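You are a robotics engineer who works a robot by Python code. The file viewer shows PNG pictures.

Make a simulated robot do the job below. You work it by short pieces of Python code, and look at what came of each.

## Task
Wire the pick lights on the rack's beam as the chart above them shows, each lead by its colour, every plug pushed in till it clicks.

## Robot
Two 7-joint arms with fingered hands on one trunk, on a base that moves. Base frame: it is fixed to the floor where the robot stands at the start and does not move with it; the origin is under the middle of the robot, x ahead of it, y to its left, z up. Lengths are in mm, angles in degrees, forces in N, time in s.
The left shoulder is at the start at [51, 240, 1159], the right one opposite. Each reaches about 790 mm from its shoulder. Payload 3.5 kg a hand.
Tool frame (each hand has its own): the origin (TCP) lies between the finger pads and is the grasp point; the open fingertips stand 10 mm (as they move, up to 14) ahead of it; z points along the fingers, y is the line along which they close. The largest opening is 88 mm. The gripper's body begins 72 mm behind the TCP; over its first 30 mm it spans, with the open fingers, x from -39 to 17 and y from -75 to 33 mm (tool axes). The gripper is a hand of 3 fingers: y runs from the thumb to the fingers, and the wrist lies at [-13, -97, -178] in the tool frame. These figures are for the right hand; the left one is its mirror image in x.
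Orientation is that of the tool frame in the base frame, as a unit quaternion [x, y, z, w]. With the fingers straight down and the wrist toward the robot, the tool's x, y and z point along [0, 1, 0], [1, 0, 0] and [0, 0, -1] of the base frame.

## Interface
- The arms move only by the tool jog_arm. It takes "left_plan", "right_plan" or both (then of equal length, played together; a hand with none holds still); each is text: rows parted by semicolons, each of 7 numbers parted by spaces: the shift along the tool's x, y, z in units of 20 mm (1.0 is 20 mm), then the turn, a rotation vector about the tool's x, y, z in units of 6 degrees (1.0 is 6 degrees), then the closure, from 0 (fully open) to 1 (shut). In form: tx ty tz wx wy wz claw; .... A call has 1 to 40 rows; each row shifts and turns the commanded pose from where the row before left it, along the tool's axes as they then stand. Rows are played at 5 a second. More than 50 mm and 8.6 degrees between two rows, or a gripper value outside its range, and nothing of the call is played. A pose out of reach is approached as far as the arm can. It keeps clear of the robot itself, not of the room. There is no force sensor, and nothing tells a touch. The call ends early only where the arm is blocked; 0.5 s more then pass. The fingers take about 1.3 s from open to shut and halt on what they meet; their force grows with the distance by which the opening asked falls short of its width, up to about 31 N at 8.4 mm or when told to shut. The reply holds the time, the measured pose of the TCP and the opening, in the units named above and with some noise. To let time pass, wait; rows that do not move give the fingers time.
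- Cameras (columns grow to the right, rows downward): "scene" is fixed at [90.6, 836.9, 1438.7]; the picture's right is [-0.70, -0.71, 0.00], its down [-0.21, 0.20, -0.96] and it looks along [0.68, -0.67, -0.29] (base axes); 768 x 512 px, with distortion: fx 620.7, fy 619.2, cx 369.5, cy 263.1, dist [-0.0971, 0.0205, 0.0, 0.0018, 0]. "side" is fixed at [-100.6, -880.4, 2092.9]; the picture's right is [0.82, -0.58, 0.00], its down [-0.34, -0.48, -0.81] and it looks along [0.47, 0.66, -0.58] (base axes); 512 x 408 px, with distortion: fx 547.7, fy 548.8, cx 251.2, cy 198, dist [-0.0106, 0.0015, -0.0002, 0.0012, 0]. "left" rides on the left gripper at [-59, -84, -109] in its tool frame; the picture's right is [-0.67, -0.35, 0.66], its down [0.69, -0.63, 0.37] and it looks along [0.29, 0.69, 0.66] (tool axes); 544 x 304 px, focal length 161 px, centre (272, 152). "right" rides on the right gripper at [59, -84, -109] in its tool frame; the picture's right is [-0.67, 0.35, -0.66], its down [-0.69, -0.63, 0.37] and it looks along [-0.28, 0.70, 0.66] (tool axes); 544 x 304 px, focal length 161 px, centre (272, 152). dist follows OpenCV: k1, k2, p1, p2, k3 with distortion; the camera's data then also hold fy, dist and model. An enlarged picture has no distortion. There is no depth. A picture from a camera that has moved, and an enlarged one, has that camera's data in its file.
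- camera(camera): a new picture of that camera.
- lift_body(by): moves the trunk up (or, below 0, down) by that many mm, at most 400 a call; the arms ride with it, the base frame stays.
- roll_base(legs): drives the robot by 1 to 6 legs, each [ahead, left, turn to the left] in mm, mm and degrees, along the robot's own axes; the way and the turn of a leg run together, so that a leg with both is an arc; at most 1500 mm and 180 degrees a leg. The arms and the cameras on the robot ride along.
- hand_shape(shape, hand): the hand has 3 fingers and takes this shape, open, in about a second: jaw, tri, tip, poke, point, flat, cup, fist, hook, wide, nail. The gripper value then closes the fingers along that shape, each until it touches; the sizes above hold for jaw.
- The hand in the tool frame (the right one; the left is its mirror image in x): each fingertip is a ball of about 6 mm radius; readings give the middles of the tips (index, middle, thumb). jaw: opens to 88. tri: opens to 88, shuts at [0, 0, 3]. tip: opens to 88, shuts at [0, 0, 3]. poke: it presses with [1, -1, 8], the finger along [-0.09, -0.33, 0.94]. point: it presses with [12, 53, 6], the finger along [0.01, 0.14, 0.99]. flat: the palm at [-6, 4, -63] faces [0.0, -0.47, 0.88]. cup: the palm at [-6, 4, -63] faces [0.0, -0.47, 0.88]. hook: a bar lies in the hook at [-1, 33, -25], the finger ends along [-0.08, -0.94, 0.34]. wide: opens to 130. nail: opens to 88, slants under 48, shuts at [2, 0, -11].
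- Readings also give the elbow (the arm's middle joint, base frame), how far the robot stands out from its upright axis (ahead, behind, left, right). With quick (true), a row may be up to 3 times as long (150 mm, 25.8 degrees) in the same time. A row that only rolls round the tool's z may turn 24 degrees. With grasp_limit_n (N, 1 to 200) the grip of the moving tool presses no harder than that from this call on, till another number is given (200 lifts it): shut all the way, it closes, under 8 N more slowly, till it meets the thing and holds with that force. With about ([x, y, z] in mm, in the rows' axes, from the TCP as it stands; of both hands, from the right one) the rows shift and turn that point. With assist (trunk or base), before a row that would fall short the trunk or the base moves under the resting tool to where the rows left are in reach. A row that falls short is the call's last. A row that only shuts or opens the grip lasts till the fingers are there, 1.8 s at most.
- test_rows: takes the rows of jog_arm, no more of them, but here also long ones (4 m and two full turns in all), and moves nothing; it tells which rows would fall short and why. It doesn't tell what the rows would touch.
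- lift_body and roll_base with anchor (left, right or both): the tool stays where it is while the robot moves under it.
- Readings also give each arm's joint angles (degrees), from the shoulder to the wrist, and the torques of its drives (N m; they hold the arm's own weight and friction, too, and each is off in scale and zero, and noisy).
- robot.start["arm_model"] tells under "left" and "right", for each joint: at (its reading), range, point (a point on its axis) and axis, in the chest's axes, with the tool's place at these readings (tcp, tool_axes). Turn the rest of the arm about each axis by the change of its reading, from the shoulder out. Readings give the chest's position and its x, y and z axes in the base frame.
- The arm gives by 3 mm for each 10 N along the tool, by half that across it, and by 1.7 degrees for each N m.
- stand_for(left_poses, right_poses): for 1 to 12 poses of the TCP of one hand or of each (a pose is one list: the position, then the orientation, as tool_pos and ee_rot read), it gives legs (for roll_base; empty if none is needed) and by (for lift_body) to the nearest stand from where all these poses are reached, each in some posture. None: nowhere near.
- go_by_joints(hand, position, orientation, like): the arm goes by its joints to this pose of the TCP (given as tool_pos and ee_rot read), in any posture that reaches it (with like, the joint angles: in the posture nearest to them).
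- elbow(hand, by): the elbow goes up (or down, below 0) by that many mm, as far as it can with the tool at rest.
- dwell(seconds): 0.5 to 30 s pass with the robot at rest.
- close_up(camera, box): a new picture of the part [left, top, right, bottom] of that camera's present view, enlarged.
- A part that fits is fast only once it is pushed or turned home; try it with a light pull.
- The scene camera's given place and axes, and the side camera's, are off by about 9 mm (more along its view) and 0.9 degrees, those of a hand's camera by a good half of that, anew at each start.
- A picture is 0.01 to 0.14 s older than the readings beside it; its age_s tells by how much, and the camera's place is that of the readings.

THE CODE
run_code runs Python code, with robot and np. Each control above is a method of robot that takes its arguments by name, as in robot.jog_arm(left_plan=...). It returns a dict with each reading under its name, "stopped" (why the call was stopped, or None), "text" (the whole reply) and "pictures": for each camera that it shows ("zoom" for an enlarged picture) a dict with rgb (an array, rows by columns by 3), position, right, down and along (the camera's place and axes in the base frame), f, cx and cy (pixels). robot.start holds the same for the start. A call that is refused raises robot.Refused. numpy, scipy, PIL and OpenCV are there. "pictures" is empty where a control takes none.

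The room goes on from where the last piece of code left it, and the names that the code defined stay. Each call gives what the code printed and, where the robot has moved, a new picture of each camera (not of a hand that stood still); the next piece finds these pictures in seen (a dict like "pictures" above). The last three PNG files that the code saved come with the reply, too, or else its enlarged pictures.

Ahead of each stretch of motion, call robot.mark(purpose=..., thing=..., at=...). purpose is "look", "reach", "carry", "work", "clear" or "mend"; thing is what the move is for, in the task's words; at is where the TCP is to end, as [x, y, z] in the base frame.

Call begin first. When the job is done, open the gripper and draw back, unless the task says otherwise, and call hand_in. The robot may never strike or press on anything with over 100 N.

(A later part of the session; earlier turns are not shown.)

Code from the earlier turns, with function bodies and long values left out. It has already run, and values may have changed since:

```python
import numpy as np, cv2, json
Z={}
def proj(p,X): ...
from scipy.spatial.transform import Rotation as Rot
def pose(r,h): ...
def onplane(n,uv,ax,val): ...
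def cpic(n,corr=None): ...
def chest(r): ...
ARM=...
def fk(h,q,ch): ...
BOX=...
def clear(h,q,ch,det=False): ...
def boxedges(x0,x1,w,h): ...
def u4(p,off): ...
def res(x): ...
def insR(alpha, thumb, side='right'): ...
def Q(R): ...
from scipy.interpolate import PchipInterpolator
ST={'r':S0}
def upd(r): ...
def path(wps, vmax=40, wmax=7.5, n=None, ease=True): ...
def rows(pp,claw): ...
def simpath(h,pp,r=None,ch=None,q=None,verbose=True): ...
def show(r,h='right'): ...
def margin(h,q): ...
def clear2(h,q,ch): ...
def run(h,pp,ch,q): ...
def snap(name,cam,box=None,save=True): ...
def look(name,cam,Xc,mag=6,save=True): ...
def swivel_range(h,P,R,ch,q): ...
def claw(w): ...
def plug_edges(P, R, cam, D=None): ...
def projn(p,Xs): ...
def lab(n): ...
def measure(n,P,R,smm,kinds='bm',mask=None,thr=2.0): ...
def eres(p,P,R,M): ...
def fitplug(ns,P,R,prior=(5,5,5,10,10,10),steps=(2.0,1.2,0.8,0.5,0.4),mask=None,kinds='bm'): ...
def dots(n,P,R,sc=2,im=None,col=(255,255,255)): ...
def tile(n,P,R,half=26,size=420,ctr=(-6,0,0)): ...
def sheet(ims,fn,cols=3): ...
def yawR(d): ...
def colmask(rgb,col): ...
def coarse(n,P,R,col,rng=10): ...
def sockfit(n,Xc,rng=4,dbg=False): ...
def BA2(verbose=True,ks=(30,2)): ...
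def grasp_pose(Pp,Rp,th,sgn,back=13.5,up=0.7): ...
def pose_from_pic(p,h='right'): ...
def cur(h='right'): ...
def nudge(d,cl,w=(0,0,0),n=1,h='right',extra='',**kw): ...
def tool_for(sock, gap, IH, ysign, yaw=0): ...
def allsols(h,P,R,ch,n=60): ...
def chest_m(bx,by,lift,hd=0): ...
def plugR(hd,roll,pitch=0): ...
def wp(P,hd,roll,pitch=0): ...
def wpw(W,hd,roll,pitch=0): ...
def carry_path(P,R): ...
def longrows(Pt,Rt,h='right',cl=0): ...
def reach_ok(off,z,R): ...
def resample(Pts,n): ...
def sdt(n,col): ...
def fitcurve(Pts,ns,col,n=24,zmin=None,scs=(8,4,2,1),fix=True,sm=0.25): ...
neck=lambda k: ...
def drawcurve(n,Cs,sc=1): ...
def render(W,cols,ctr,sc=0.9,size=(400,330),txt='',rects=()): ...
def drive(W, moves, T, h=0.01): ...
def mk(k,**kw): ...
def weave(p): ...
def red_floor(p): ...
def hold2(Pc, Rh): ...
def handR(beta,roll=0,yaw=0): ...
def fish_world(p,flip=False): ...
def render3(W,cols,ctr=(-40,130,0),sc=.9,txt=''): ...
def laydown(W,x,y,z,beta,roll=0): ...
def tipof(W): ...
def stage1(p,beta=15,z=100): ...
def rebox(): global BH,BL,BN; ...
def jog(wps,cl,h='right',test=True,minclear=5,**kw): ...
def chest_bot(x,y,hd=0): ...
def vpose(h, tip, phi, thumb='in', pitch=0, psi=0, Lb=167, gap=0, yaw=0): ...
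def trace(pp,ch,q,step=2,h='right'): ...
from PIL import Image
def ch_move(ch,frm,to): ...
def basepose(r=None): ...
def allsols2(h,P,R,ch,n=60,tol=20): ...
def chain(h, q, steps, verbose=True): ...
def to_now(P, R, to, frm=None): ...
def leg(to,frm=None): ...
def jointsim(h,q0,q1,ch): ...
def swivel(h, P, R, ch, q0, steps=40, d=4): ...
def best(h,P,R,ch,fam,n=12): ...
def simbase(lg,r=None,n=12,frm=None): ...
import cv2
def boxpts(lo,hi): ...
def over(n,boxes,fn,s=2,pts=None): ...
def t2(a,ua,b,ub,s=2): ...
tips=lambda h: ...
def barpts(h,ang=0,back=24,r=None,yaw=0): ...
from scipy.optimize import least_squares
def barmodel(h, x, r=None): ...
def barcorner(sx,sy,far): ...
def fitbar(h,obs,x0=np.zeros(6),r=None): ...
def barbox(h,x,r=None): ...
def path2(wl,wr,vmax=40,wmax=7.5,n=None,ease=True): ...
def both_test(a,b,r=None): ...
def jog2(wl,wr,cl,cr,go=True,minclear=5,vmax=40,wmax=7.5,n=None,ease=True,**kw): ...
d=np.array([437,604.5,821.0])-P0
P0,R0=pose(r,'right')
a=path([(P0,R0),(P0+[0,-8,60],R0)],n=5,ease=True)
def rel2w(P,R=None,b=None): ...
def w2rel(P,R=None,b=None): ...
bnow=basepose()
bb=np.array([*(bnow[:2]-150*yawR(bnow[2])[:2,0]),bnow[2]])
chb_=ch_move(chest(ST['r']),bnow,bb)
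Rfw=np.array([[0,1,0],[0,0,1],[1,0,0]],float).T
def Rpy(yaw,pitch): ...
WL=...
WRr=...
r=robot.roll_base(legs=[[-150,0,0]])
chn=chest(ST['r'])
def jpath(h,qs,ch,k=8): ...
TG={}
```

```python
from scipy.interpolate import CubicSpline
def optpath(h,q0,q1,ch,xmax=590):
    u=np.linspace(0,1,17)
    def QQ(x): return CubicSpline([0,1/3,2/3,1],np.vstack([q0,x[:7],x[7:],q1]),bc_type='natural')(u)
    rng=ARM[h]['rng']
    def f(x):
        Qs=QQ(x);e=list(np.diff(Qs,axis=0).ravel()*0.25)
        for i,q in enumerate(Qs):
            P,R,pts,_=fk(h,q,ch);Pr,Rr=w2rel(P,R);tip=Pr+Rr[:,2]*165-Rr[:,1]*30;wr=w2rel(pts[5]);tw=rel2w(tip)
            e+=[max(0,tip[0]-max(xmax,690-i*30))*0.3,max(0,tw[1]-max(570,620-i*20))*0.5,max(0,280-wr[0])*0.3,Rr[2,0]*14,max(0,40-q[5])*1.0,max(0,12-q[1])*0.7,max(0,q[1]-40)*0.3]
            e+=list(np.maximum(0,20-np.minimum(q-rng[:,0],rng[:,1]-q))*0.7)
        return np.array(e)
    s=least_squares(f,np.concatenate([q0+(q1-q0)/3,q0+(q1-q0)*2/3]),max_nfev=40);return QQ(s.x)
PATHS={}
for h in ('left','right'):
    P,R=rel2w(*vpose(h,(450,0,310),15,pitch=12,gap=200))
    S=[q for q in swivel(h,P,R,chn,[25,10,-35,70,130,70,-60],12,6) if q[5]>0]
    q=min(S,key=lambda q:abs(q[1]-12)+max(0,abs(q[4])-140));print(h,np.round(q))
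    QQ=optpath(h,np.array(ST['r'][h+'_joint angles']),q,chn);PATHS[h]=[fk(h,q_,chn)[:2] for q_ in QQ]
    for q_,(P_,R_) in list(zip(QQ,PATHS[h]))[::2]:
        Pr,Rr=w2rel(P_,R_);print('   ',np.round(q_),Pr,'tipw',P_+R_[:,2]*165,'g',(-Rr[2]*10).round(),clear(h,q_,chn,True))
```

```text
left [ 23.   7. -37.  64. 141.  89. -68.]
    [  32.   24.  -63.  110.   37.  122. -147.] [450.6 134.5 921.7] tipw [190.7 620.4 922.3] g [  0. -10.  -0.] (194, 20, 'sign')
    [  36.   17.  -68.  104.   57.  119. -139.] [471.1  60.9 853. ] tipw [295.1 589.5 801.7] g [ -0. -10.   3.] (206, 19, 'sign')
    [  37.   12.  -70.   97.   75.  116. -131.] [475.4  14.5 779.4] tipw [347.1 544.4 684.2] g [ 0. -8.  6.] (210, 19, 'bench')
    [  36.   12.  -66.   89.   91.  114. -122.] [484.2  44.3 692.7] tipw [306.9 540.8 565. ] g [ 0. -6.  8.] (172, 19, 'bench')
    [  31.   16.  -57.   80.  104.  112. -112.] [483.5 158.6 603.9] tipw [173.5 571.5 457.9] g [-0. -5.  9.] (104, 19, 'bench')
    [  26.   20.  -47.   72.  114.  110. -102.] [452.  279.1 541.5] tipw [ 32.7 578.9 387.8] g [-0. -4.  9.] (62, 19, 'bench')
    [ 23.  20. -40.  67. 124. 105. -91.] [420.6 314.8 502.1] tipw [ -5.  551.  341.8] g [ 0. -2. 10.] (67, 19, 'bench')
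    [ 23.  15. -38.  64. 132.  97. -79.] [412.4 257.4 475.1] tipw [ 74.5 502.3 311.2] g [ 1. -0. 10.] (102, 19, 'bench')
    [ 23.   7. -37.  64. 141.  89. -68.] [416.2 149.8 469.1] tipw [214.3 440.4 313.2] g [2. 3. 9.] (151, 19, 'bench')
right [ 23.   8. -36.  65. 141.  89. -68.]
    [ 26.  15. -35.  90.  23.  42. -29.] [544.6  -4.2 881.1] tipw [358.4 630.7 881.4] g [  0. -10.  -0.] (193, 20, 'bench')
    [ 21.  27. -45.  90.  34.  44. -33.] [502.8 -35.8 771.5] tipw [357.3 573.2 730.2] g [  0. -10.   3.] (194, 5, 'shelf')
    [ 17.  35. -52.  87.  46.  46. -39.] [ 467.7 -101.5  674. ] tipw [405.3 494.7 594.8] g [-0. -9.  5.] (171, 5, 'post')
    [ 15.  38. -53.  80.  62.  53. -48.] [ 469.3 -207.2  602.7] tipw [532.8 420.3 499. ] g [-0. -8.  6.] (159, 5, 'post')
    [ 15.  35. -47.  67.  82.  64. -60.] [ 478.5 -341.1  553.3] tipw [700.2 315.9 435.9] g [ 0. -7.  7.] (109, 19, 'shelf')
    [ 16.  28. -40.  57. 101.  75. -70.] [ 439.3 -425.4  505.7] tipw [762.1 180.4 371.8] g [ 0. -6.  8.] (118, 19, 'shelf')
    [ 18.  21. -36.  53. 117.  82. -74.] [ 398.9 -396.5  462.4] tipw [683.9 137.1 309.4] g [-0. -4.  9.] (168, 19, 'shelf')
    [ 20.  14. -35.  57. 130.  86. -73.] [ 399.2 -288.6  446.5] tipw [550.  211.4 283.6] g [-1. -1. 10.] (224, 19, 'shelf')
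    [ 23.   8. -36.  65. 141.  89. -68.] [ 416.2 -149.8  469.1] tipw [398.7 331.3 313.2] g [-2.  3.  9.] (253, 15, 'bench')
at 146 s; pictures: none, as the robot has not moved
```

```python
Image.fromarray(cv2.resize(Z['L_a']['rgb'],None,fx=2,fy=2,interpolation=cv2.INTER_CUBIC)).save('a.png')
ptsS=[np.array([694,y,z]) for y in (0,200) for z in (150,200,250,300,350)]
over('L_a',[],'a.png',pts=ptsS)
snap('S_c','side',save=False);over('S_c',[],'b.png',pts=[np.array([694,y,z]) for y in (-160,100,300) for z in (150,200,250,300,350)])
def optpath(h,q0,q1,ch,xmax=590,wg=6):
    u=np.linspace(0,1,17);sg=1 if h=='left' else -1
    def QQ(x): return CubicSpline([0,1/3,2/3,1],np.vstack([q0,x[:7],x[7:],q1]),bc_type='natural')(u)
    rng=ARM[h]['rng']
    def f(x):
        Qs=QQ(x);e=list(np.diff(Qs,axis=0).ravel()*0.25);Ps=[]
        for i,q in enumerate(Qs):
            P,R,pts,_=fk(h,q,ch);Pr,Rr=w2rel(P,R);tip=Pr+Rr[:,2]*165-Rr[:,1]*30;wr=w2rel(pts[5]);tw=rel2w(tip);Ps.append(Pr)
            e+=[max(0,tip[0]-max(xmax,690-i*20))*0.3,max(0,tw[1]-max(560,620-i*20))*0.5,max(0,tw[0]-580)*0.5,max(0,min(110,i*25+(130 if sg>0 else 0))-sg*Pr[1])*0.3,max(0,280-wr[0])*0.3,Rr[2,0]*wg,max(0,40-q[5])*1.0,max(0,12-q[1])*0.7,max(0,q[1]-40)*0.3]
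            e+=list(np.maximum(0,20-np.minimum(q-rng[:,0],rng[:,1]-q))*0.7)
        return np.array(e+list(np.diff(Ps,axis=0).ravel()*0.06))
    s=least_squares(f,np.concatenate([q0+(q1-q0)/3,q0+(q1-q0)*2/3]),max_nfev=40);return QQ(s.x)
for h in ('left','right'):
    P,R=rel2w(*vpose(h,(450,0,310),15,pitch=12,gap=200))
    S=[q for q in swivel(h,P,R,chn,[25,10,-35,70,130,70,-60],12,6) if q[5]>0]
    q=min(S,key=lambda q:abs(q[1]-12)+max(0,abs(q[4])-140));print(h,np.round(q))
    QQ=optpath(h,np.array(ST['r'][h+'_joint angles']),q,chn);PATHS[h]=[fk(h,q_,chn)[:2] for q_ in QQ]
    for q_,(P_,R_) in list(zip(QQ,PATHS[h]))[::2]:
        Pr,Rr=w2rel(P_,R_);print('   ',np.round(q_),Pr,'tipw',P_+R_[:,2]*165,'g',(-Rr[2]*10).round(),clear(h,q_,chn,True))
jog2(PATHS['left'][1:],PATHS['right'][1:],1,1,go=False,vmax=35,wmax=6)
```

```text
left [ 23.   7. -37.  64. 141.  89. -68.]
    [  32.   24.  -63.  110.   37.  122. -147.] [450.6 134.5 921.7] tipw [190.7 620.4 922.3] g [  0. -10.  -0.] (194, 20, 'sign')
    [  26.   17.  -58.  112.   56.  128. -146.] [453.3 132.9 828.8] tipw [194.6 597.5 742.4] g [ 1. -8.  5.] (169, 19, 'sign')
    [  21.   12.  -53.  111.   75.  130. -143.] [429.  114.2 745. ] tipw [202.6 515.  605.7] g [ 1. -5.  8.] (175, 19, 'sign')
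    [  19.   11.  -50.  107.   91.  128. -137.] [411.1 110.  680.8] tipw [195.9 456.9 522.9] g [ 1. -3. 10.] (180, 19, 'bench')
    [  19.   13.  -47.   99.  104.  120. -128.] [418.1 140.  626.5] tipw [166.5 463.7 465. ] g [ 0. -2. 10.] (153, 19, 'bench')
    [  21.   17.  -44.   90.  114.  110. -115.] [436.8 183.8 580.6] tipw [136.1 498.3 418.4] g [ 0. -2. 10.] (114, 19, 'bench')
    [  22.   17.  -42.   80.  124.  101. -101.] [445.3 204.  540.5] tipw [134.8 508.8 377.2] g [ 1. -1. 10.] (96, 19, 'bench')
    [ 23.  13. -39.  72. 133.  95. -85.] [436.9 188.1 502.6] tipw [167.2 483.6 340.7] g [ 2.  1. 10.] (111, 19, 'bench')
    [ 23.   7. -37.  64. 141.  89. -68.] [416.2 149.8 469.1] tipw [214.3 440.4 313.2] g [2. 3. 9.] (151, 19, 'bench')
right [ 23.   8. -36.  65. 141.  89. -68.]
    [ 26.  15. -35.  90.  23.  42. -29.] [544.6  -4.2 881.1] tipw [358.4 630.7 881.4] g [  0. -10.  -0.] (193, 20, 'bench')
    [ 19.  26. -41.  93.  35.  43. -36.] [513.9 -53.7 801.3] tipw [389.4 576.  769.7] g [ -0. -10.   2.] (199, 5, 'shelf')
    [ 14.  33. -46.  94.  47.  45. -43.] [481.6 -99.1 729.5] tipw [419.4 515.4 666.8] g [-0. -9.  4.] (179, 5, 'post')
    [ 13.  35. -50.  91.  60.  49. -54.] [ 467.6 -134.2  666.6] tipw [457.2 470.4 578.6] g [-0. -8.  5.] (174, 5, 'post')
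    [ 15.  31. -52.  83.  75.  54. -66.] [ 476.5 -154.5  610.8] tipw [498.5 446.6 502.5] g [-0. -8.  7.] (193, 5, 'post')
    [ 19.  24. -53.  75.  91.  62. -75.] [ 488.7 -164.6  564. ] tipw [523.5 424.7 436.3] g [-1. -6.  8.] (213, 5, 'shelf')
    [ 22.  17. -49.  69. 107.  71. -78.] [ 484.5 -172.4  525.6] tipw [516.9 391.6 379.7] g [-2. -4.  9.] (223, 19, 'shelf')
    [ 23.  12. -44.  66. 124.  79. -75.] [ 458.1 -172.3  492.6] tipw [473.8 355.8 336.1] g [-3. -1.  9.] (243, 19, 'shelf')
    [ 23.   8. -36.  65. 141.  89. -68.] [ 416.2 -149.8  469.1] tipw [398.7 331.3 313.2] g [-2.  3.  9.] (253, 15, 'bench')
ik fails 17 True False
ik fails 18 True False
30 rows; room (96, 19, 'bench', 'L', 22) hand-hand 12 margin 2 qL [ 23.   7. -36.  64. 141.  89. -68.] qR [ 17. -21.  13.  64. 110.  68. -89.]
at 146 s; pictures: scene, side, a.png, b.png
```

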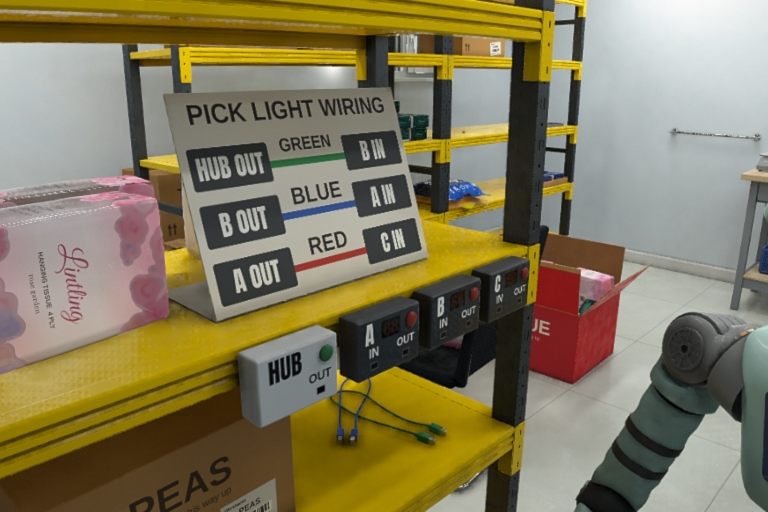

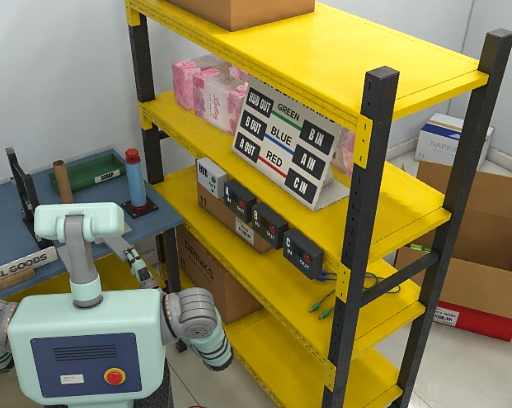

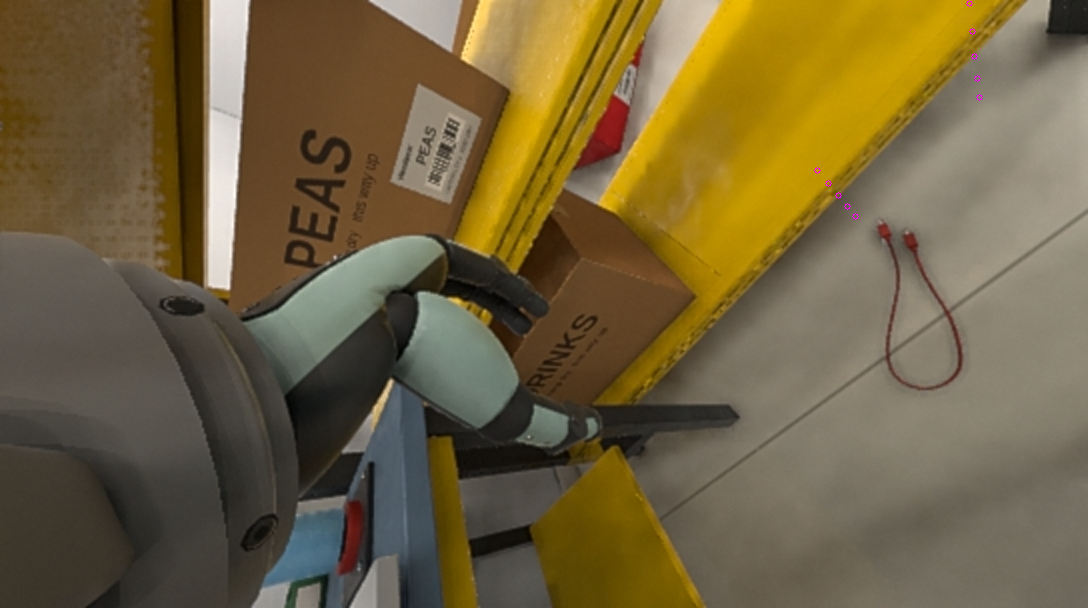

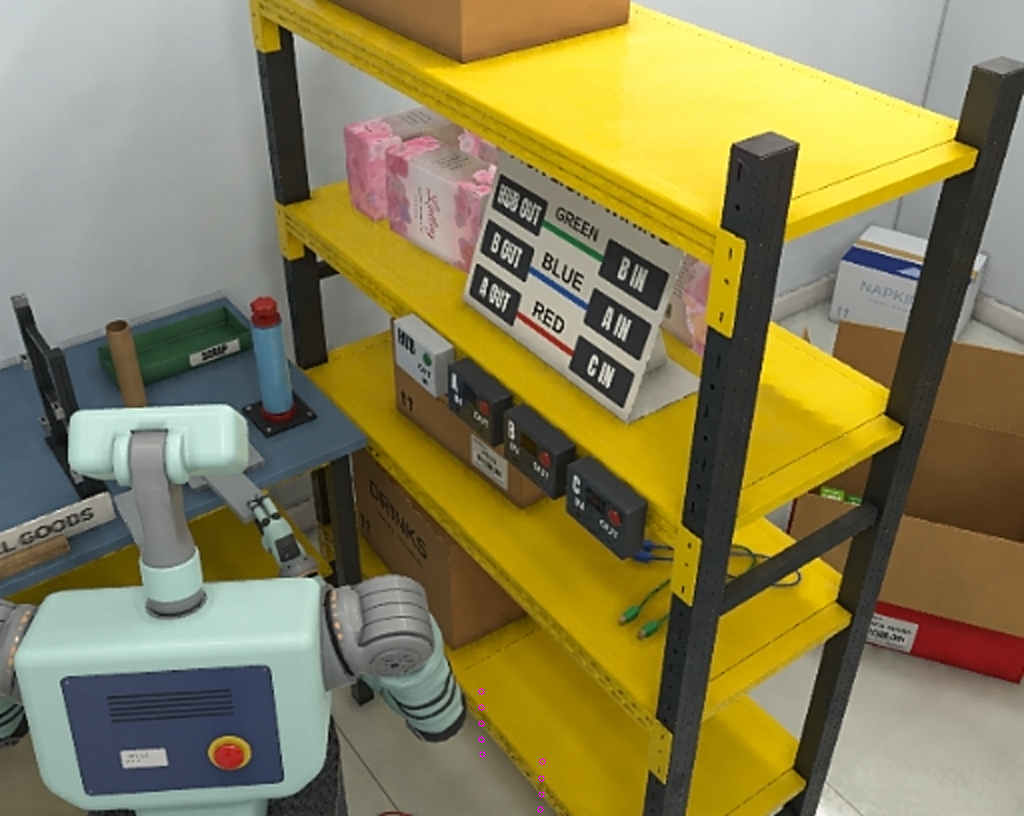

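```python
BOX['low']=([694,-200,250],[1150,900,306]);BOX['drinks']=([730,390,305],[1100,800,600]);BOX['benchlow']=([-600,630,150],[640,1400,320]);rebox()
MY=np.diag([1,-1,1.]);MX=np.diag([-1,1,1.])
def mirror(P,R,b=None):
    Pr,Rr=w2rel(P,R,b);return rel2w(MY@Pr,MY@Rr@MX,b)
wl=[PATHS['left'][i] for i in (2,4,6,9,12,14,16)]
wr=[rel2w((510,-90,850),Rpy(-12,12))]+[mirror(*w) for w in wl[1:]]
a,b=path2([pose(ST['r'],'left')]+wl,[pose(ST['r'],'right')]+wr,35,6)
trace(b,chn,np.array(ST['r']['right_joint angles']),3,'right');print([ (p+R_[:,2]*165).round().tolist() for p,R_ in b[::3]])
print([round(float(np.linalg.norm((p+R_[:,2]*165)-(p2+R2[:,2]*165)))) for (p,R_),(p2,R2) in zip(a,b)])
jog2(wl,wr,1,1,go=False,vmax=35,wmax=6)
```

```text
0 [360.5 467.6 878. ] [ 26.  15. -35.  89.  23.  43. -29.] el [415.8   6.7 802. ] (190, 20, 'bench') True
3 [383.5 446.1 875. ] [ 17.   8. -28.  96.  25.  36. -39.] el [367.5 -22.3 786.2] (212, 20, 'bench') True
6 [407.7 416.  863.1] [  7.  -5. -21. 101.  24.  33. -54.] el [284.9 -39.9 783.5] (236, 20, 'bench') True
9 [414.7 386.6 846.5] [ -2. -19. -18. 102.  21.  36. -66.] el [205.  -38.4 804.3] (256, 19, 'bench') True
12 [410.4 355.8 819.6] [ -8. -21. -25. 109.  52.  41. -99.] el [182.7 -55.4 813.7] (273, 0, 'lights') True
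15 [401.9 326.9 780.4] [ -10.  -21.  -29.  111.   69.   56. -120.] el [176.7 -61.7 816.8] (273, 0, 'lights') True
18 [390.6 305.9 729.4] [  -8.  -21.  -29.  110.   79.   73. -132.] el [180.7 -55.3 814.7] (273, 0, 'lights') True
21 [394.9 291.6 650.8] [  -4.  -20.  -21.  103.   90.   78. -134.] el [197.1 -44.7 807.3] (269, 19, 'shelf') True
24 [467.4 280.  563.6] [   7.  -13.   -7.   86.  102.   74. -123.] el [257.  -20.8 789.8] (203, 19, 'shelf') True
27 [468.8 279.1 511.4] [  13.  -13.   -1.   74.  108.   73. -106.] el [273.2   1.9 790.1] (221, 19, 'shelf') True
30 [435.8 280.4 478.9] [ 15. -15.   3.  66. 113.  72. -92.] el [267.8  18.3 794.6] (253, 15, 'bench') True
32 [418.6 281.1 469.1] [ 16. -17.   5.  64. 114.  72. -87.] el [263.   22.9 796.7] (253, 15, 'bench') True
[[361.0, 633.0, 878.0], [417.0, 607.0, 866.0], [486.0, 559.0, 840.0], [525.0, 502.0, 804.0], [519.0, 449.0, 737.0], [495.0, 394.0, 662.0], [456.0, 347.0, 584.0], [431.0, 311.0, 491.0], [490.0, 293.0, 401.0], [471.0, 306.0, 349.0], [421.0, 324.0, 320.0]]
[173, 181, 200, 226, 252, 278, 302, 324, 343, 352, 352, 350, 345, 338, 330, 323, 315, 307, 305, 307, 315, 341, 377, 402, 411, 404, 379, 350, 321, 290, 255, 227, 214]
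32 rows; room (96, 19, 'bench', 'L', 24) hand-hand -47 margin 2 qL [ 23.   7. -37.  64. 141.  89. -68.] qR [ 16. -17.   5.  64. 114.  72. -87.]
left hand would fall short: row 11 (row 11: the arm would meet the other arm; short by 9.0 mm and 3.0 degrees; another posture of the arm reaches the last pose; with assist the robot looks for a place from which the rows are in reach)
right hand would fall short: row 11 (row 11: the arm would meet the other arm; short by 8.0 mm and 3.0 degrees; another posture of the arm reaches the last pose; with assist the robot looks for a place from which the rows are in reach)
left fingertips at the last pose, as now bent (base frame): [[157.0, 441.0, 466.0], [148.0, 429.0, 462.0], [171.0, 426.0, 471.0]]
right fingertips at the last pose, as now bent (base frame): [[430.0, 281.0, 466.0], [424.0, 268.0,
at 146 s; pictures: scene, side
```

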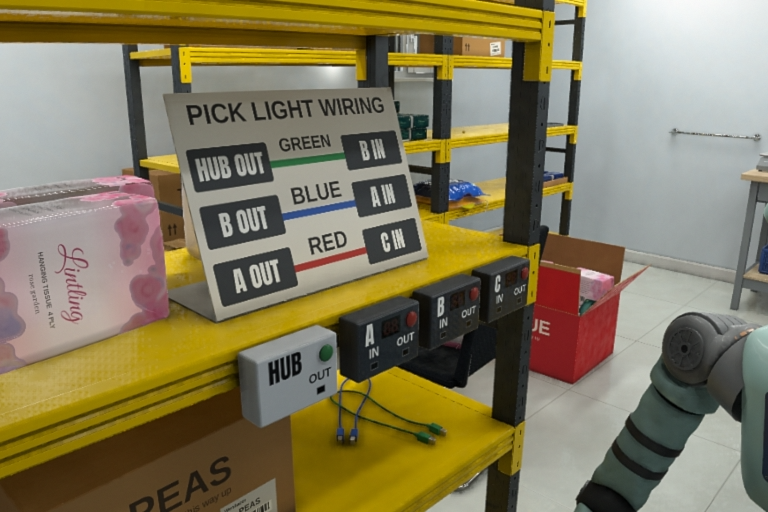

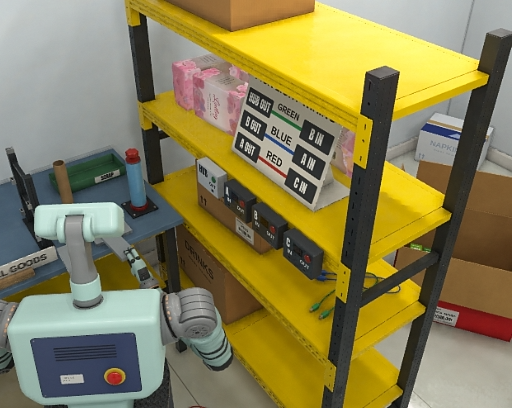

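```python
Pr0,Rr0=pose(ST['r'],'right');q0=np.array(ST['r']['right_joint angles'])
S=swivel('right',Pr0,Rr0,chn,q0,25,5)
def shift(w,d): 
    return w[0]+yawR(basepose()[2])@np.array(d,float),w[1]
wl=[shift(PATHS['left'][i],(0,dy,0)) for i,dy in ((2,10),(4,40),(6,55),(9,20),(12,0),(14,0),(16,10))]
for name,wr in [('own',[shift(PATHS['right'][i],(0,dy,0)) for i,dy in ((2,-10),(4,-20),(6,-25),(9,-20),(12,-15),(14,-10),(16,-10))]),('mirror',[rel2w((510,-100,850),Rpy(-8,14))]+[mirror(*w) for w in wl[1:]])]:
  for dz in (70,130):
    q=min(S,key=lambda q:abs(fk('right',q,chn)[2][3][2]-802-dz)+(q[1]<15)*500)
    a,b=path2([pose(ST['r'],'left')]+wl,[(Pr0,Rr0)]+wr,35,6)
    print(name,dz);trace(b,chn,q,5,'right')
```

```text
own 70
0 [360.5 467.6 878. ] [ 47.  33. -68.  90.  56.  73. -60.] el [513.1  56.9 872.8] (160, 4, 'lights') True
5 [406.9 385.2 772.2] [ 36.  44. -72.  96.  61.  71. -59.] el [538.2 -23.4 873. ] (142, 5, 'shelf') True
10 [463.5 321.2 638.1] [ 27.  43. -73.  87.  76.  71. -62.] el [520.  -62.2 855. ] (141, 5, 'post') True
15 [483.5 322.9 555.1] [ 26.  30. -66.  75. 100.  73. -71.] el [466.5 -34.1 818.4] (182, 5, 'shelf') True
20 [482.5 315.8 511.9] [ 26.  20. -57.  68. 119.  78. -73.] el [430.8  -8.2 804.7] (213, 5, 'shelf') True
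25 [458.8 293.8 484.6] [ 25.  15. -47.  66. 134.  84. -70.] el [406.   -0.4 797.6] (236, 5, 'shelf') True
30 [427.2 276.  469.1] [ 23.  11. -39.  66. 145.  89. -67.] el [387.5   1.9 793.3] (252, 2, 'lights') True
own 130
0 [360.5 467.6 878. ] [ 64.  36. -92.  90.  65.  96. -70.] el [536.3 109.6 933.2] (103, 5, 'lights') True
5 [406.9 385.2 772.2] [ 55.  45. -99.  96.  67.  96. -69.] el [563.   44.4 922.6] (95, 5, 'lights') True
10 [463.5 321.2 638.1] [  47.   44. -102.   88.   84.   95.  -66.] el [549.4  13.  892.4] (128, 5, 'lights') True
15 [483.5 322.9 555.1] [ 44.  33. -95.  75. 112.  92. -65.] el [504.1  33.2 855.8] (161, 5, 'shelf') True
20 [482.5 315.8 511.9] [ 42.  26. -85.  68. 135.  89. -61.] el [475.3  44.  839.6] (180, 5, 'shelf') True
25 [458.8 293.8 484.6] [ 38.  23. -73.  67. 151.  89. -55.] el [457.6  38.9 827.8] (193, 5, 'shelf') True
30 [427.2 276.  469.1] [ 34.  20. -61.  66. 162.  89. -51.] el [439.7  27.4 815.9] (207, 5, 'shelf') True
mirror 70
0 [360.5 467.6 878. ] [ 47.  33. -68.  90.  56.  73. -60.] el [513.1  56.9 872.8] (160, 4, 'lights') True
5 [408.  419.8 865.8] [ 32.  31. -57. 103.  67.  75. -89.] el [488.9  -4.8 835.2] (166, 5, 'shelf') True
10 [425.8 362.4 833.8] [  18.   19.  -48.  112.   72.   84. -117.] el [410.9 -48.1 794.6] (231, 5, 'shelf') True
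15 [428.7 305.8 771.9] [   7.    8.  -41.  117.   81.   95. -133.] el [336.2 -73.7 781.9] (267, 19, 'shelf') True
20 [432.  269.7 660.2] [   5.    5.  -32.  110.   99.  102. -135.] el [321.9 -76.8 781.7] (232, 19, 'shelf') True
25 [476.5 279.  524.1] [  15.    4.  -23.   77.  117.   88. -103.] el [346.7 -21.9 783.7] (209, 19, 'shelf') True
30 [431.6 276.6 472.1] [ 17.  -3. -16.  66. 127.  82. -82.] el [319.9  -0.8 785.6] (257, 15, 'bench') True
31 [427.2 276.  469.1] [ 17.  -3. -15.  65. 127.  82. -80.] el [317.5  -0.2 785.8] (258, 15, 'bench') True
mirror 130
0 [360.5 467.6 878. ] [ 64.  36. -92.  90.  65.  96. -70.] el [536.3 109.6 933.2] (103, 5, 'lights') True
5 [408.  419.8 865.8] [ 52.  39. -82. 104.  71. 103. -98.] el [540.   57.8 900.2] (126, 5, 'lights') True
10 [425.8 362.4 833.8] [  37.   32.  -69.  113.   71.  117. -126.] el [496.1  12.7 843.8] (163, 5, 'shelf') True
15 [428.7 305.8 771.9] [  25.   25.  -58.  118.   77.  130. -139.] el [446.3 -25.6 809.1] (199, 5, 'shelf') True
20 [432.  269.7 660.2] [  24.   27.  -55.  111.  105.  131. -127.] el [455.  -35.9 812.4] (191, 5, 'shelf') True
25 [476.5 279.  524.1] [ 25.  19. -45.  77. 131.  99. -92.] el [423.3 -10.8 801.5] (209, 19, 'shelf') True
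30 [431.6 276.6 472.1] [ 22.   9. -35.  66. 140.  89. -71.] el [377.9  -0.9 790.8] (256, 2, 'lights') True
31 [427.2 276.  469.1] [ 22.   8. -35.  66. 141.  88. -70.] el [374.5  -0.9 790.2] (258, 2, 'lights') True
at 146 s; pictures: none, as the robot has not moved
```

```python
wr=[shift(PATHS['right'][i],(0,dy,0)) for i,dy in ((2,-10),(4,-20),(6,-25),(9,-20),(12,-15),(14,-10),(16,-10))]
robot.mark(purpose='mend',thing='bars, to fish the fallen red lead off the floor',at=wr[-1][0].round().tolist())
r=robot.elbow(hand='right',by=70);show(r,'right')
r=jog2(wl,wr,1,1,vmax=35,wmax=6)
```

```text
t 147.7 stopped None | right [360.6 467.5 878.2] open 10.0 q [45.4, 32.6, -65.8, 91.2, 55.9, 70.2, -59.3] elbow [511.9, 47.7, 868.1] clear (161, 5, 'shelf')
30 rows; room (96, 19, 'bench', 'L', 22) hand-hand 13 margin 21 qL [ 23.   9. -37.  65. 142.  89. -68.] qR [ 22.  10. -37.  66. 143.  89. -68.]
t 154.1 stopped None | left [152.7 437.4 469.7] open 9.4 q [22.0, 8.0, -35.3, 65.8, 140.4, 89.3, -69.4] elbow [-67.4, 261.1, 790.1] clear (147, 19, 'bench')
t 154.1 stopped None | right [426.8 275.2 469.5] open 10.0 q [21.9, 9.3, -36.3, 66.7, 141.4, 89.1, -68.9] elbow [378.1, -6.0, 791.9] clear (257, 2, 'lights')
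   err left [ 0.6 -1.3  0.6] [-0.1  0.2  0.1] [[-5.2, 8.9, 3.5], [9.0, 8.6, 3.2], [0.2, -12.1, 1.6]]
   err right [-0.4 -0.8  0.4] [ 0.1 -0.2  0.2] [[5.3, 9.9, 3.0], [-9.4, 11.7, 2.8], [-0.1, -10.8, 2.0]]
at 154 s; pictures: scene, right, left, side
```

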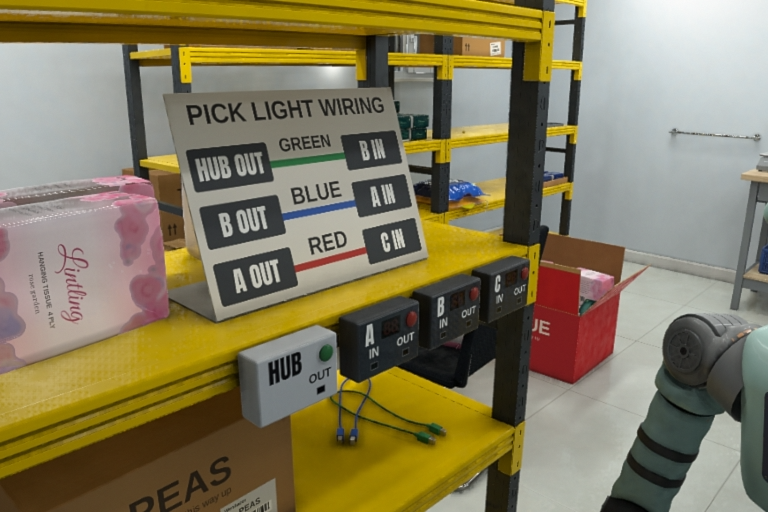

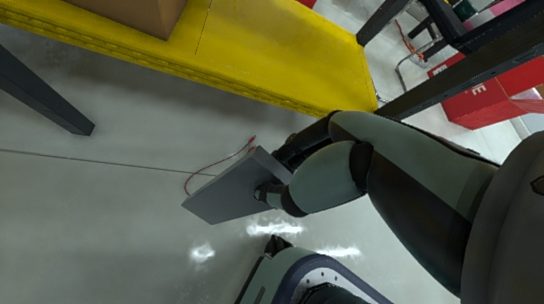

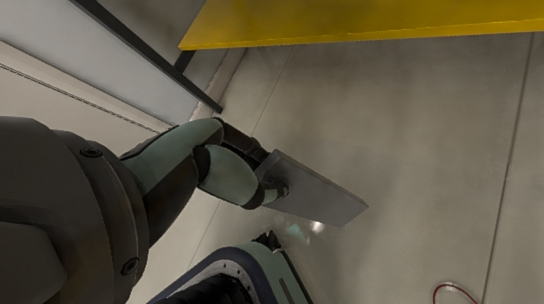

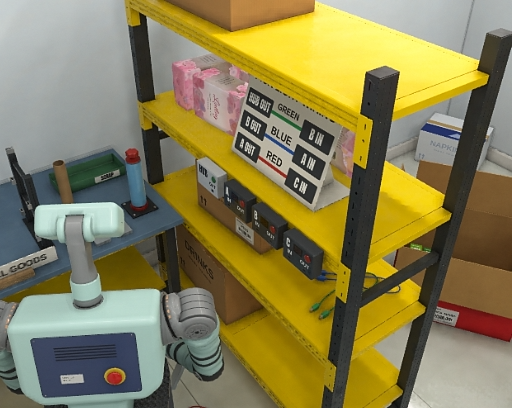

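```python
S1=(123,97,25);lg=leg(S1);print(lg);simbase(lg)
robot.mark(purpose='mend',thing='red lead on the floor',at=[432,418,298])
r=robot.roll_base(legs=[lg]);upd(r);print(basepose(),r['trunk travel left (down, up)'])
r=robot.lift_body(by=r['trunk travel left (down, up)'][0]);show(r,'left');show(r,'right');print(r['trunk travel left (down, up)'],r['stands out'],w2rel(chest(r)[0]))
print(w2rel(*pose(r,'left')),w2rel(*pose(r,'right')))
```

```text
[100.6, 42.7, -34.4]
end [123.  97.] 25.0 {'left': (126, 19, 'bench'), 'right': (124, 15, 'shelf')}
[119.8  98.9  25.3] [-171.0, 283.0]
t 158.9 stopped None | left [428.6 417.4 300.2] open 9.2 q [24.1, 16.1, -35.6, 94.7, 128.7, 106.8, -76.0] elbow [133.2, 433.7, 568.0] clear (126, 5, 'bench')
t 158.9 stopped None | right [567.3 128.4 299.5] open 9.3 q [16.7, 2.9, -20.8, 94.9, 120.4, 97.2, -87.1] elbow [324.4, -70.8, 564.2] clear (111, 19, 'low')
[0.0, 454.0] [462.0, 259.0, 368.0, 302.0] [125.5  -2.  885.2]
(array([415.5, 156. , 300.2]), array([[-1. ,  0.1,  0.2],
       [-0. ,  1. , -0.3],
       [-0.2, -0.2, -0.9]])) (array([ 417.4, -164.6,  299.5]), array([[ 1. ,  0.1,  0.2],
       [ 0. , -1. ,  0.3],
       [ 0.2, -0.2, -0.9]]))
at 159 s; pictures: scene, right, left, side
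```

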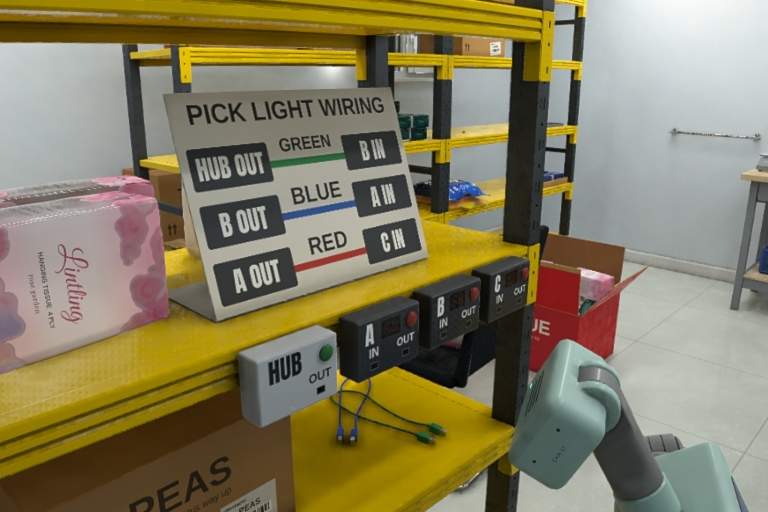

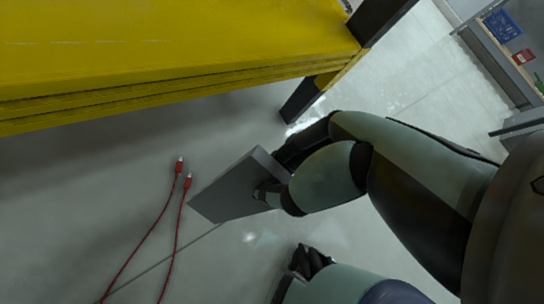

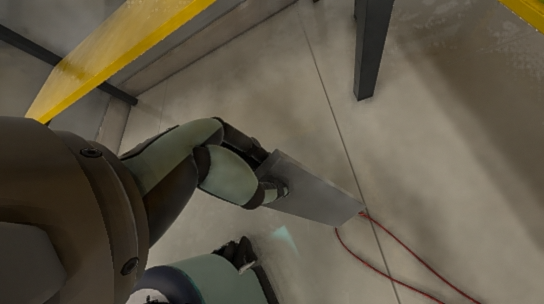

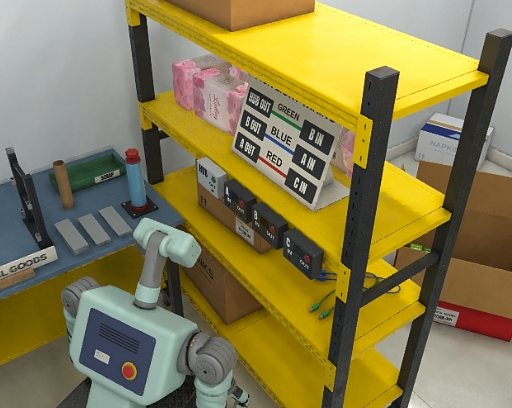

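```python
snap('Lc','left',[230,125,430,237],save=False);snap('Rc','right',[114,125,314,237],save=False)
over('Lc',[barbox('left',np.array([0,0,0,8,-8,0.]))],'a.png');over('Rc',[barbox('right',np.array([0,0,0,0,0,0.]))],'b.png')
over('L_a_z',[],'c.png')
snap('Lc0','left',save=False);snap('Rc0','right',save=False)
```

```text
at 159 s; pictures: a.png, b.png, c.png
```

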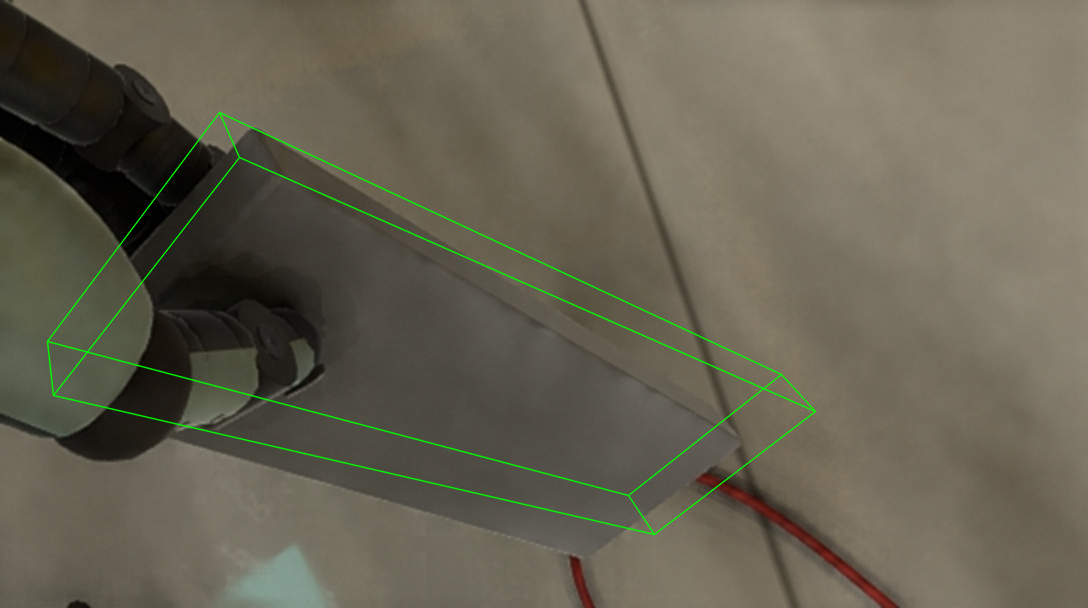

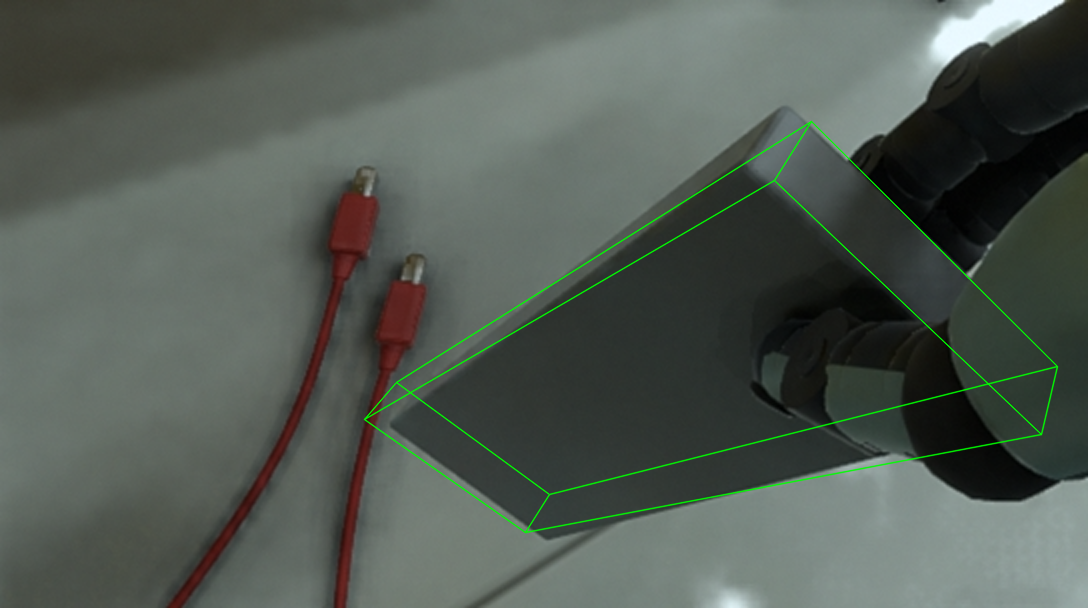

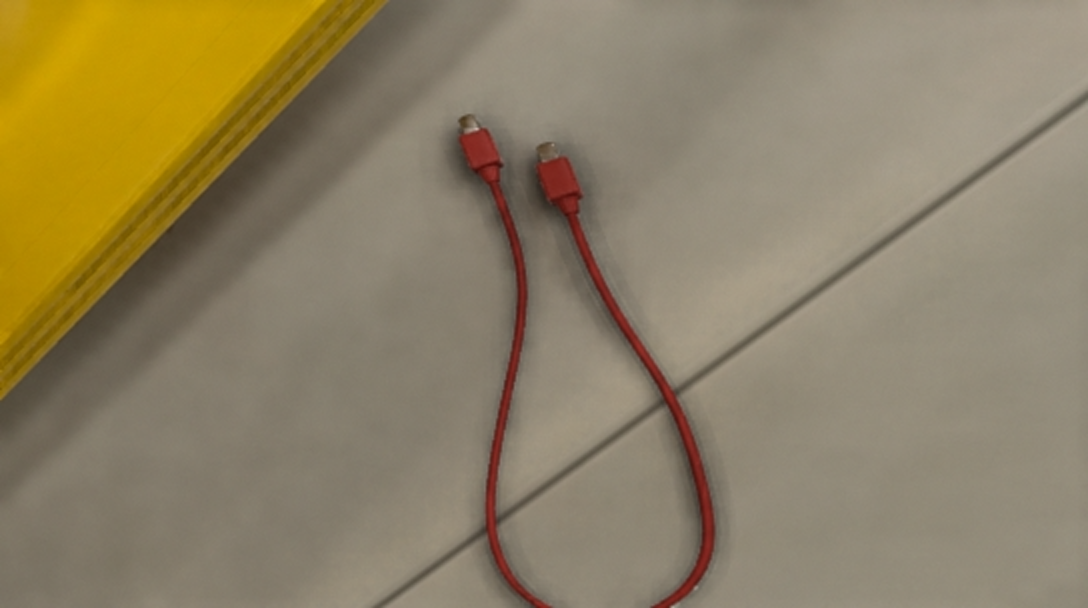

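```python
def fitbar(h,obs,lines=(),x0=np.zeros(6),r=None,pw=(0.2,1.5,0.2),v=True):
    def f(x):
        O,G=barmodel(h,x,r);e=[]
        for n,c,uv in obs:e+=list(np.array(proj(cpic(n),O+G@barcorner(*c)))-((np.array(uv)+.5)/2-.5))
        for n,c1,c2,uv in lines:
            a=np.array(proj(cpic(n),O+G@barcorner(*c1)));b=np.array(proj(cpic(n),O+G@barcorner(*c2)));p=(np.array(uv)+.5)/2-.5;d=(b-a)/np.linalg.norm(b-a);e.append(d[0]*(p-a)[1]-d[1]*(p-a)[0])
        return np.array(e+list((x[:3]-x0[:3])*pw))
    s=least_squares(f,x0)
    if v:print(h,s.x,'res',s.fun[:-3])
    return s.x
xL=fitbar('left',[('Lc',(-1,1,0),(252,128)),('Lc',(-1,-1,0),(279,178)),('Lc',(-1,-1,1),(742,438)),('Lc',(1,-1,1),(586,561))],[('Lc',(1,-1,0),(1,-1,1),(180,440)),('Lc',(-1,1,0),(1,1,0),(132,255))])
xR=fitbar('right',[('Rc',(1,1,0),(785,102)),('Rc',(1,-1,0),(747,168)),('Rc',(1,-1,1),(389,427)),('Rc',(-1,-1,1),(549,542))],[('Rc',(-1,-1,0),(-1,-1,1),(890,455)),('Rc',(-1,1,0),(1,1,0),(965,275))])
over('Lc',[barbox('left',xL)],'a.png');over('Rc',[barbox('right',xR)],'b.png')
def redpts(n,z=2):
    im=Z[n]['rgb'].astype(float);m=(im[...,0]>1.7*im[...,1])&(im[...,0]>1.7*im[...,2])&(im[...,0]>55)
    vs,us=np.nonzero(m);p=cpic(n);X=np.array([onplane(p,(u,v),2,z) for u,v in zip(us,vs)]);return X
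import matplotlib;matplotlib.use('Agg');import matplotlib.pyplot as plt
plt.figure(figsize=(9,8))
for n,c in [('L_a','b'),('L_a_z','c'),('Lc0','r'),('Rc0','g')]:
    X=redpts(n);X=X[(abs(X[:,0]-580)<200)&(abs(X[:,1]-260)<200)];plt.plot(X[:,0],X[:,1],c+'.',ms=2)
for h,x in (('left',xL),('right',xR)):
    B=barbox(h,x)[1::2];plt.plot(B[:,0],B[:,1],'k+');print(B)
plt.axis('equal');plt.grid();plt.savefig('c.png')
```

```text
left [ 2.  -0.9  3.5  5.6 -1.3 -1.3] res [-0.2  0.5 -1.  -1.7 -0.8  2.   0.6 -2.   0.2  1.6]
right [ 2.4 -0.2 -0.2 -0.6 -3.2  0.6] res [ 0.3  2.3 -0.6 -1.9  0.1  0.8 -0.3 -1.   0.3 -0.7]
Traceback (most recent call last):
  File "code109", line 17, in <module>
    import matplotlib;matplotlib.use('Agg');import matplotlib.pyplot as plt
    ^^^^^^^^^^^^^^^^^
ModuleNotFoundError: No module named 'matplotlib'
at 159 s; pictures: a.png, b.png
```

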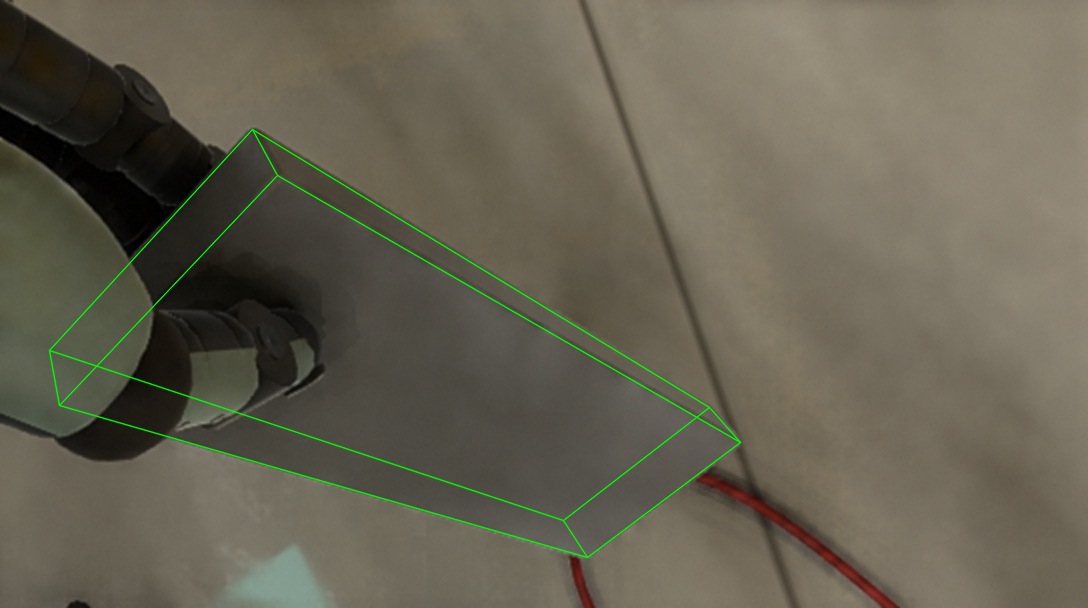

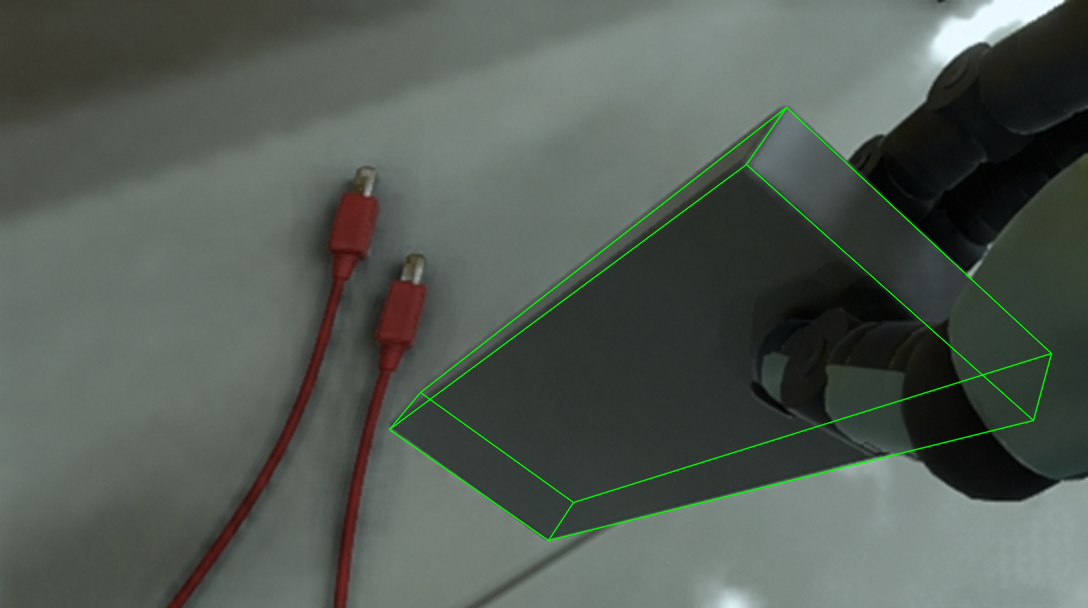

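```python
def redpts(n,z=2,step=1):
    im=Z[n]['rgb'].astype(float);m=(im[...,0]>1.6*im[...,1])&(im[...,0]>1.6*im[...,2])&(im[...,0]>50)
    vs,us=np.nonzero(m);p=cpic(n)
    d=p['along'][None]+np.outer((us-p['cx'])/p['f'],p['right'])+np.outer((vs-p['cy'])/p['f'],p['down'])
    t=(z-p['position'][2])/d[:,2];return (p['position'][None]+d*t[:,None])[t>0][::step]
def topmap(sets,c,span=400,fn='c.png',polys=(),px=800):
    im=np.full((px,px,3),255,np.uint8);k=px/span
    T=lambda X:np.stack([(np.atleast_2d(X)[:,0]-c[0])*k+px/2,px/2-(np.atleast_2d(X)[:,1]-c[1])*k],1).round().astype(int)
    for g in range(-2000,2000,50):
        u=T([g,g,0])[0];cv2.line(im,(int(u[0]),0),(int(u[0]),px),(215,215,215),1);cv2.line(im,(0,int(u[1])),(px,int(u[1])),(215,215,215),1)
        cv2.putText(im,str(g),(int(u[0])+2,12),0,0.4,(0,0,0));cv2.putText(im,str(g),(2,int(u[1])-2),0,0.4,(0,0,0))
    for X,col in sets:
        if len(X):
            for u in T(X):
                if 0<=u[0]<px and 0<=u[1]<px:cv2.circle(im,(int(u[0]),int(u[1])),1,col,-1)
    for X,col in polys:cv2.polylines(im,[T(X).astype(np.int32)],True,col,1)
    Image.fromarray(im).save(fn)
foot=lambda h,x,r=None:barbox(h,x,r)[[1,3,7,5]]
topmap([(redpts('L_a'),(0,0,255)),(redpts('L_a_z'),(0,200,200)),(redpts('Lc0'),(255,0,0)),(redpts('Rc0'),(0,160,0))],(580,260),polys=[(foot('left',xL),(0,0,0)),(foot('right',xR),(0,0,0))])
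print(foot('left',xL),foot('right',xR))
```

```text
[[511.4 385.7 153.4]
 [507.1 396.1 149.2]
 [459.7 371.8 137.1]
 [464.  361.4 141.3]] [[547.2 169.8 138.4]
 [552.7 159.5 135.5]
 [601.2 183.2 143.9]
 [595.6 193.5 146.8]]
at 159 s; pictures: c.png
```

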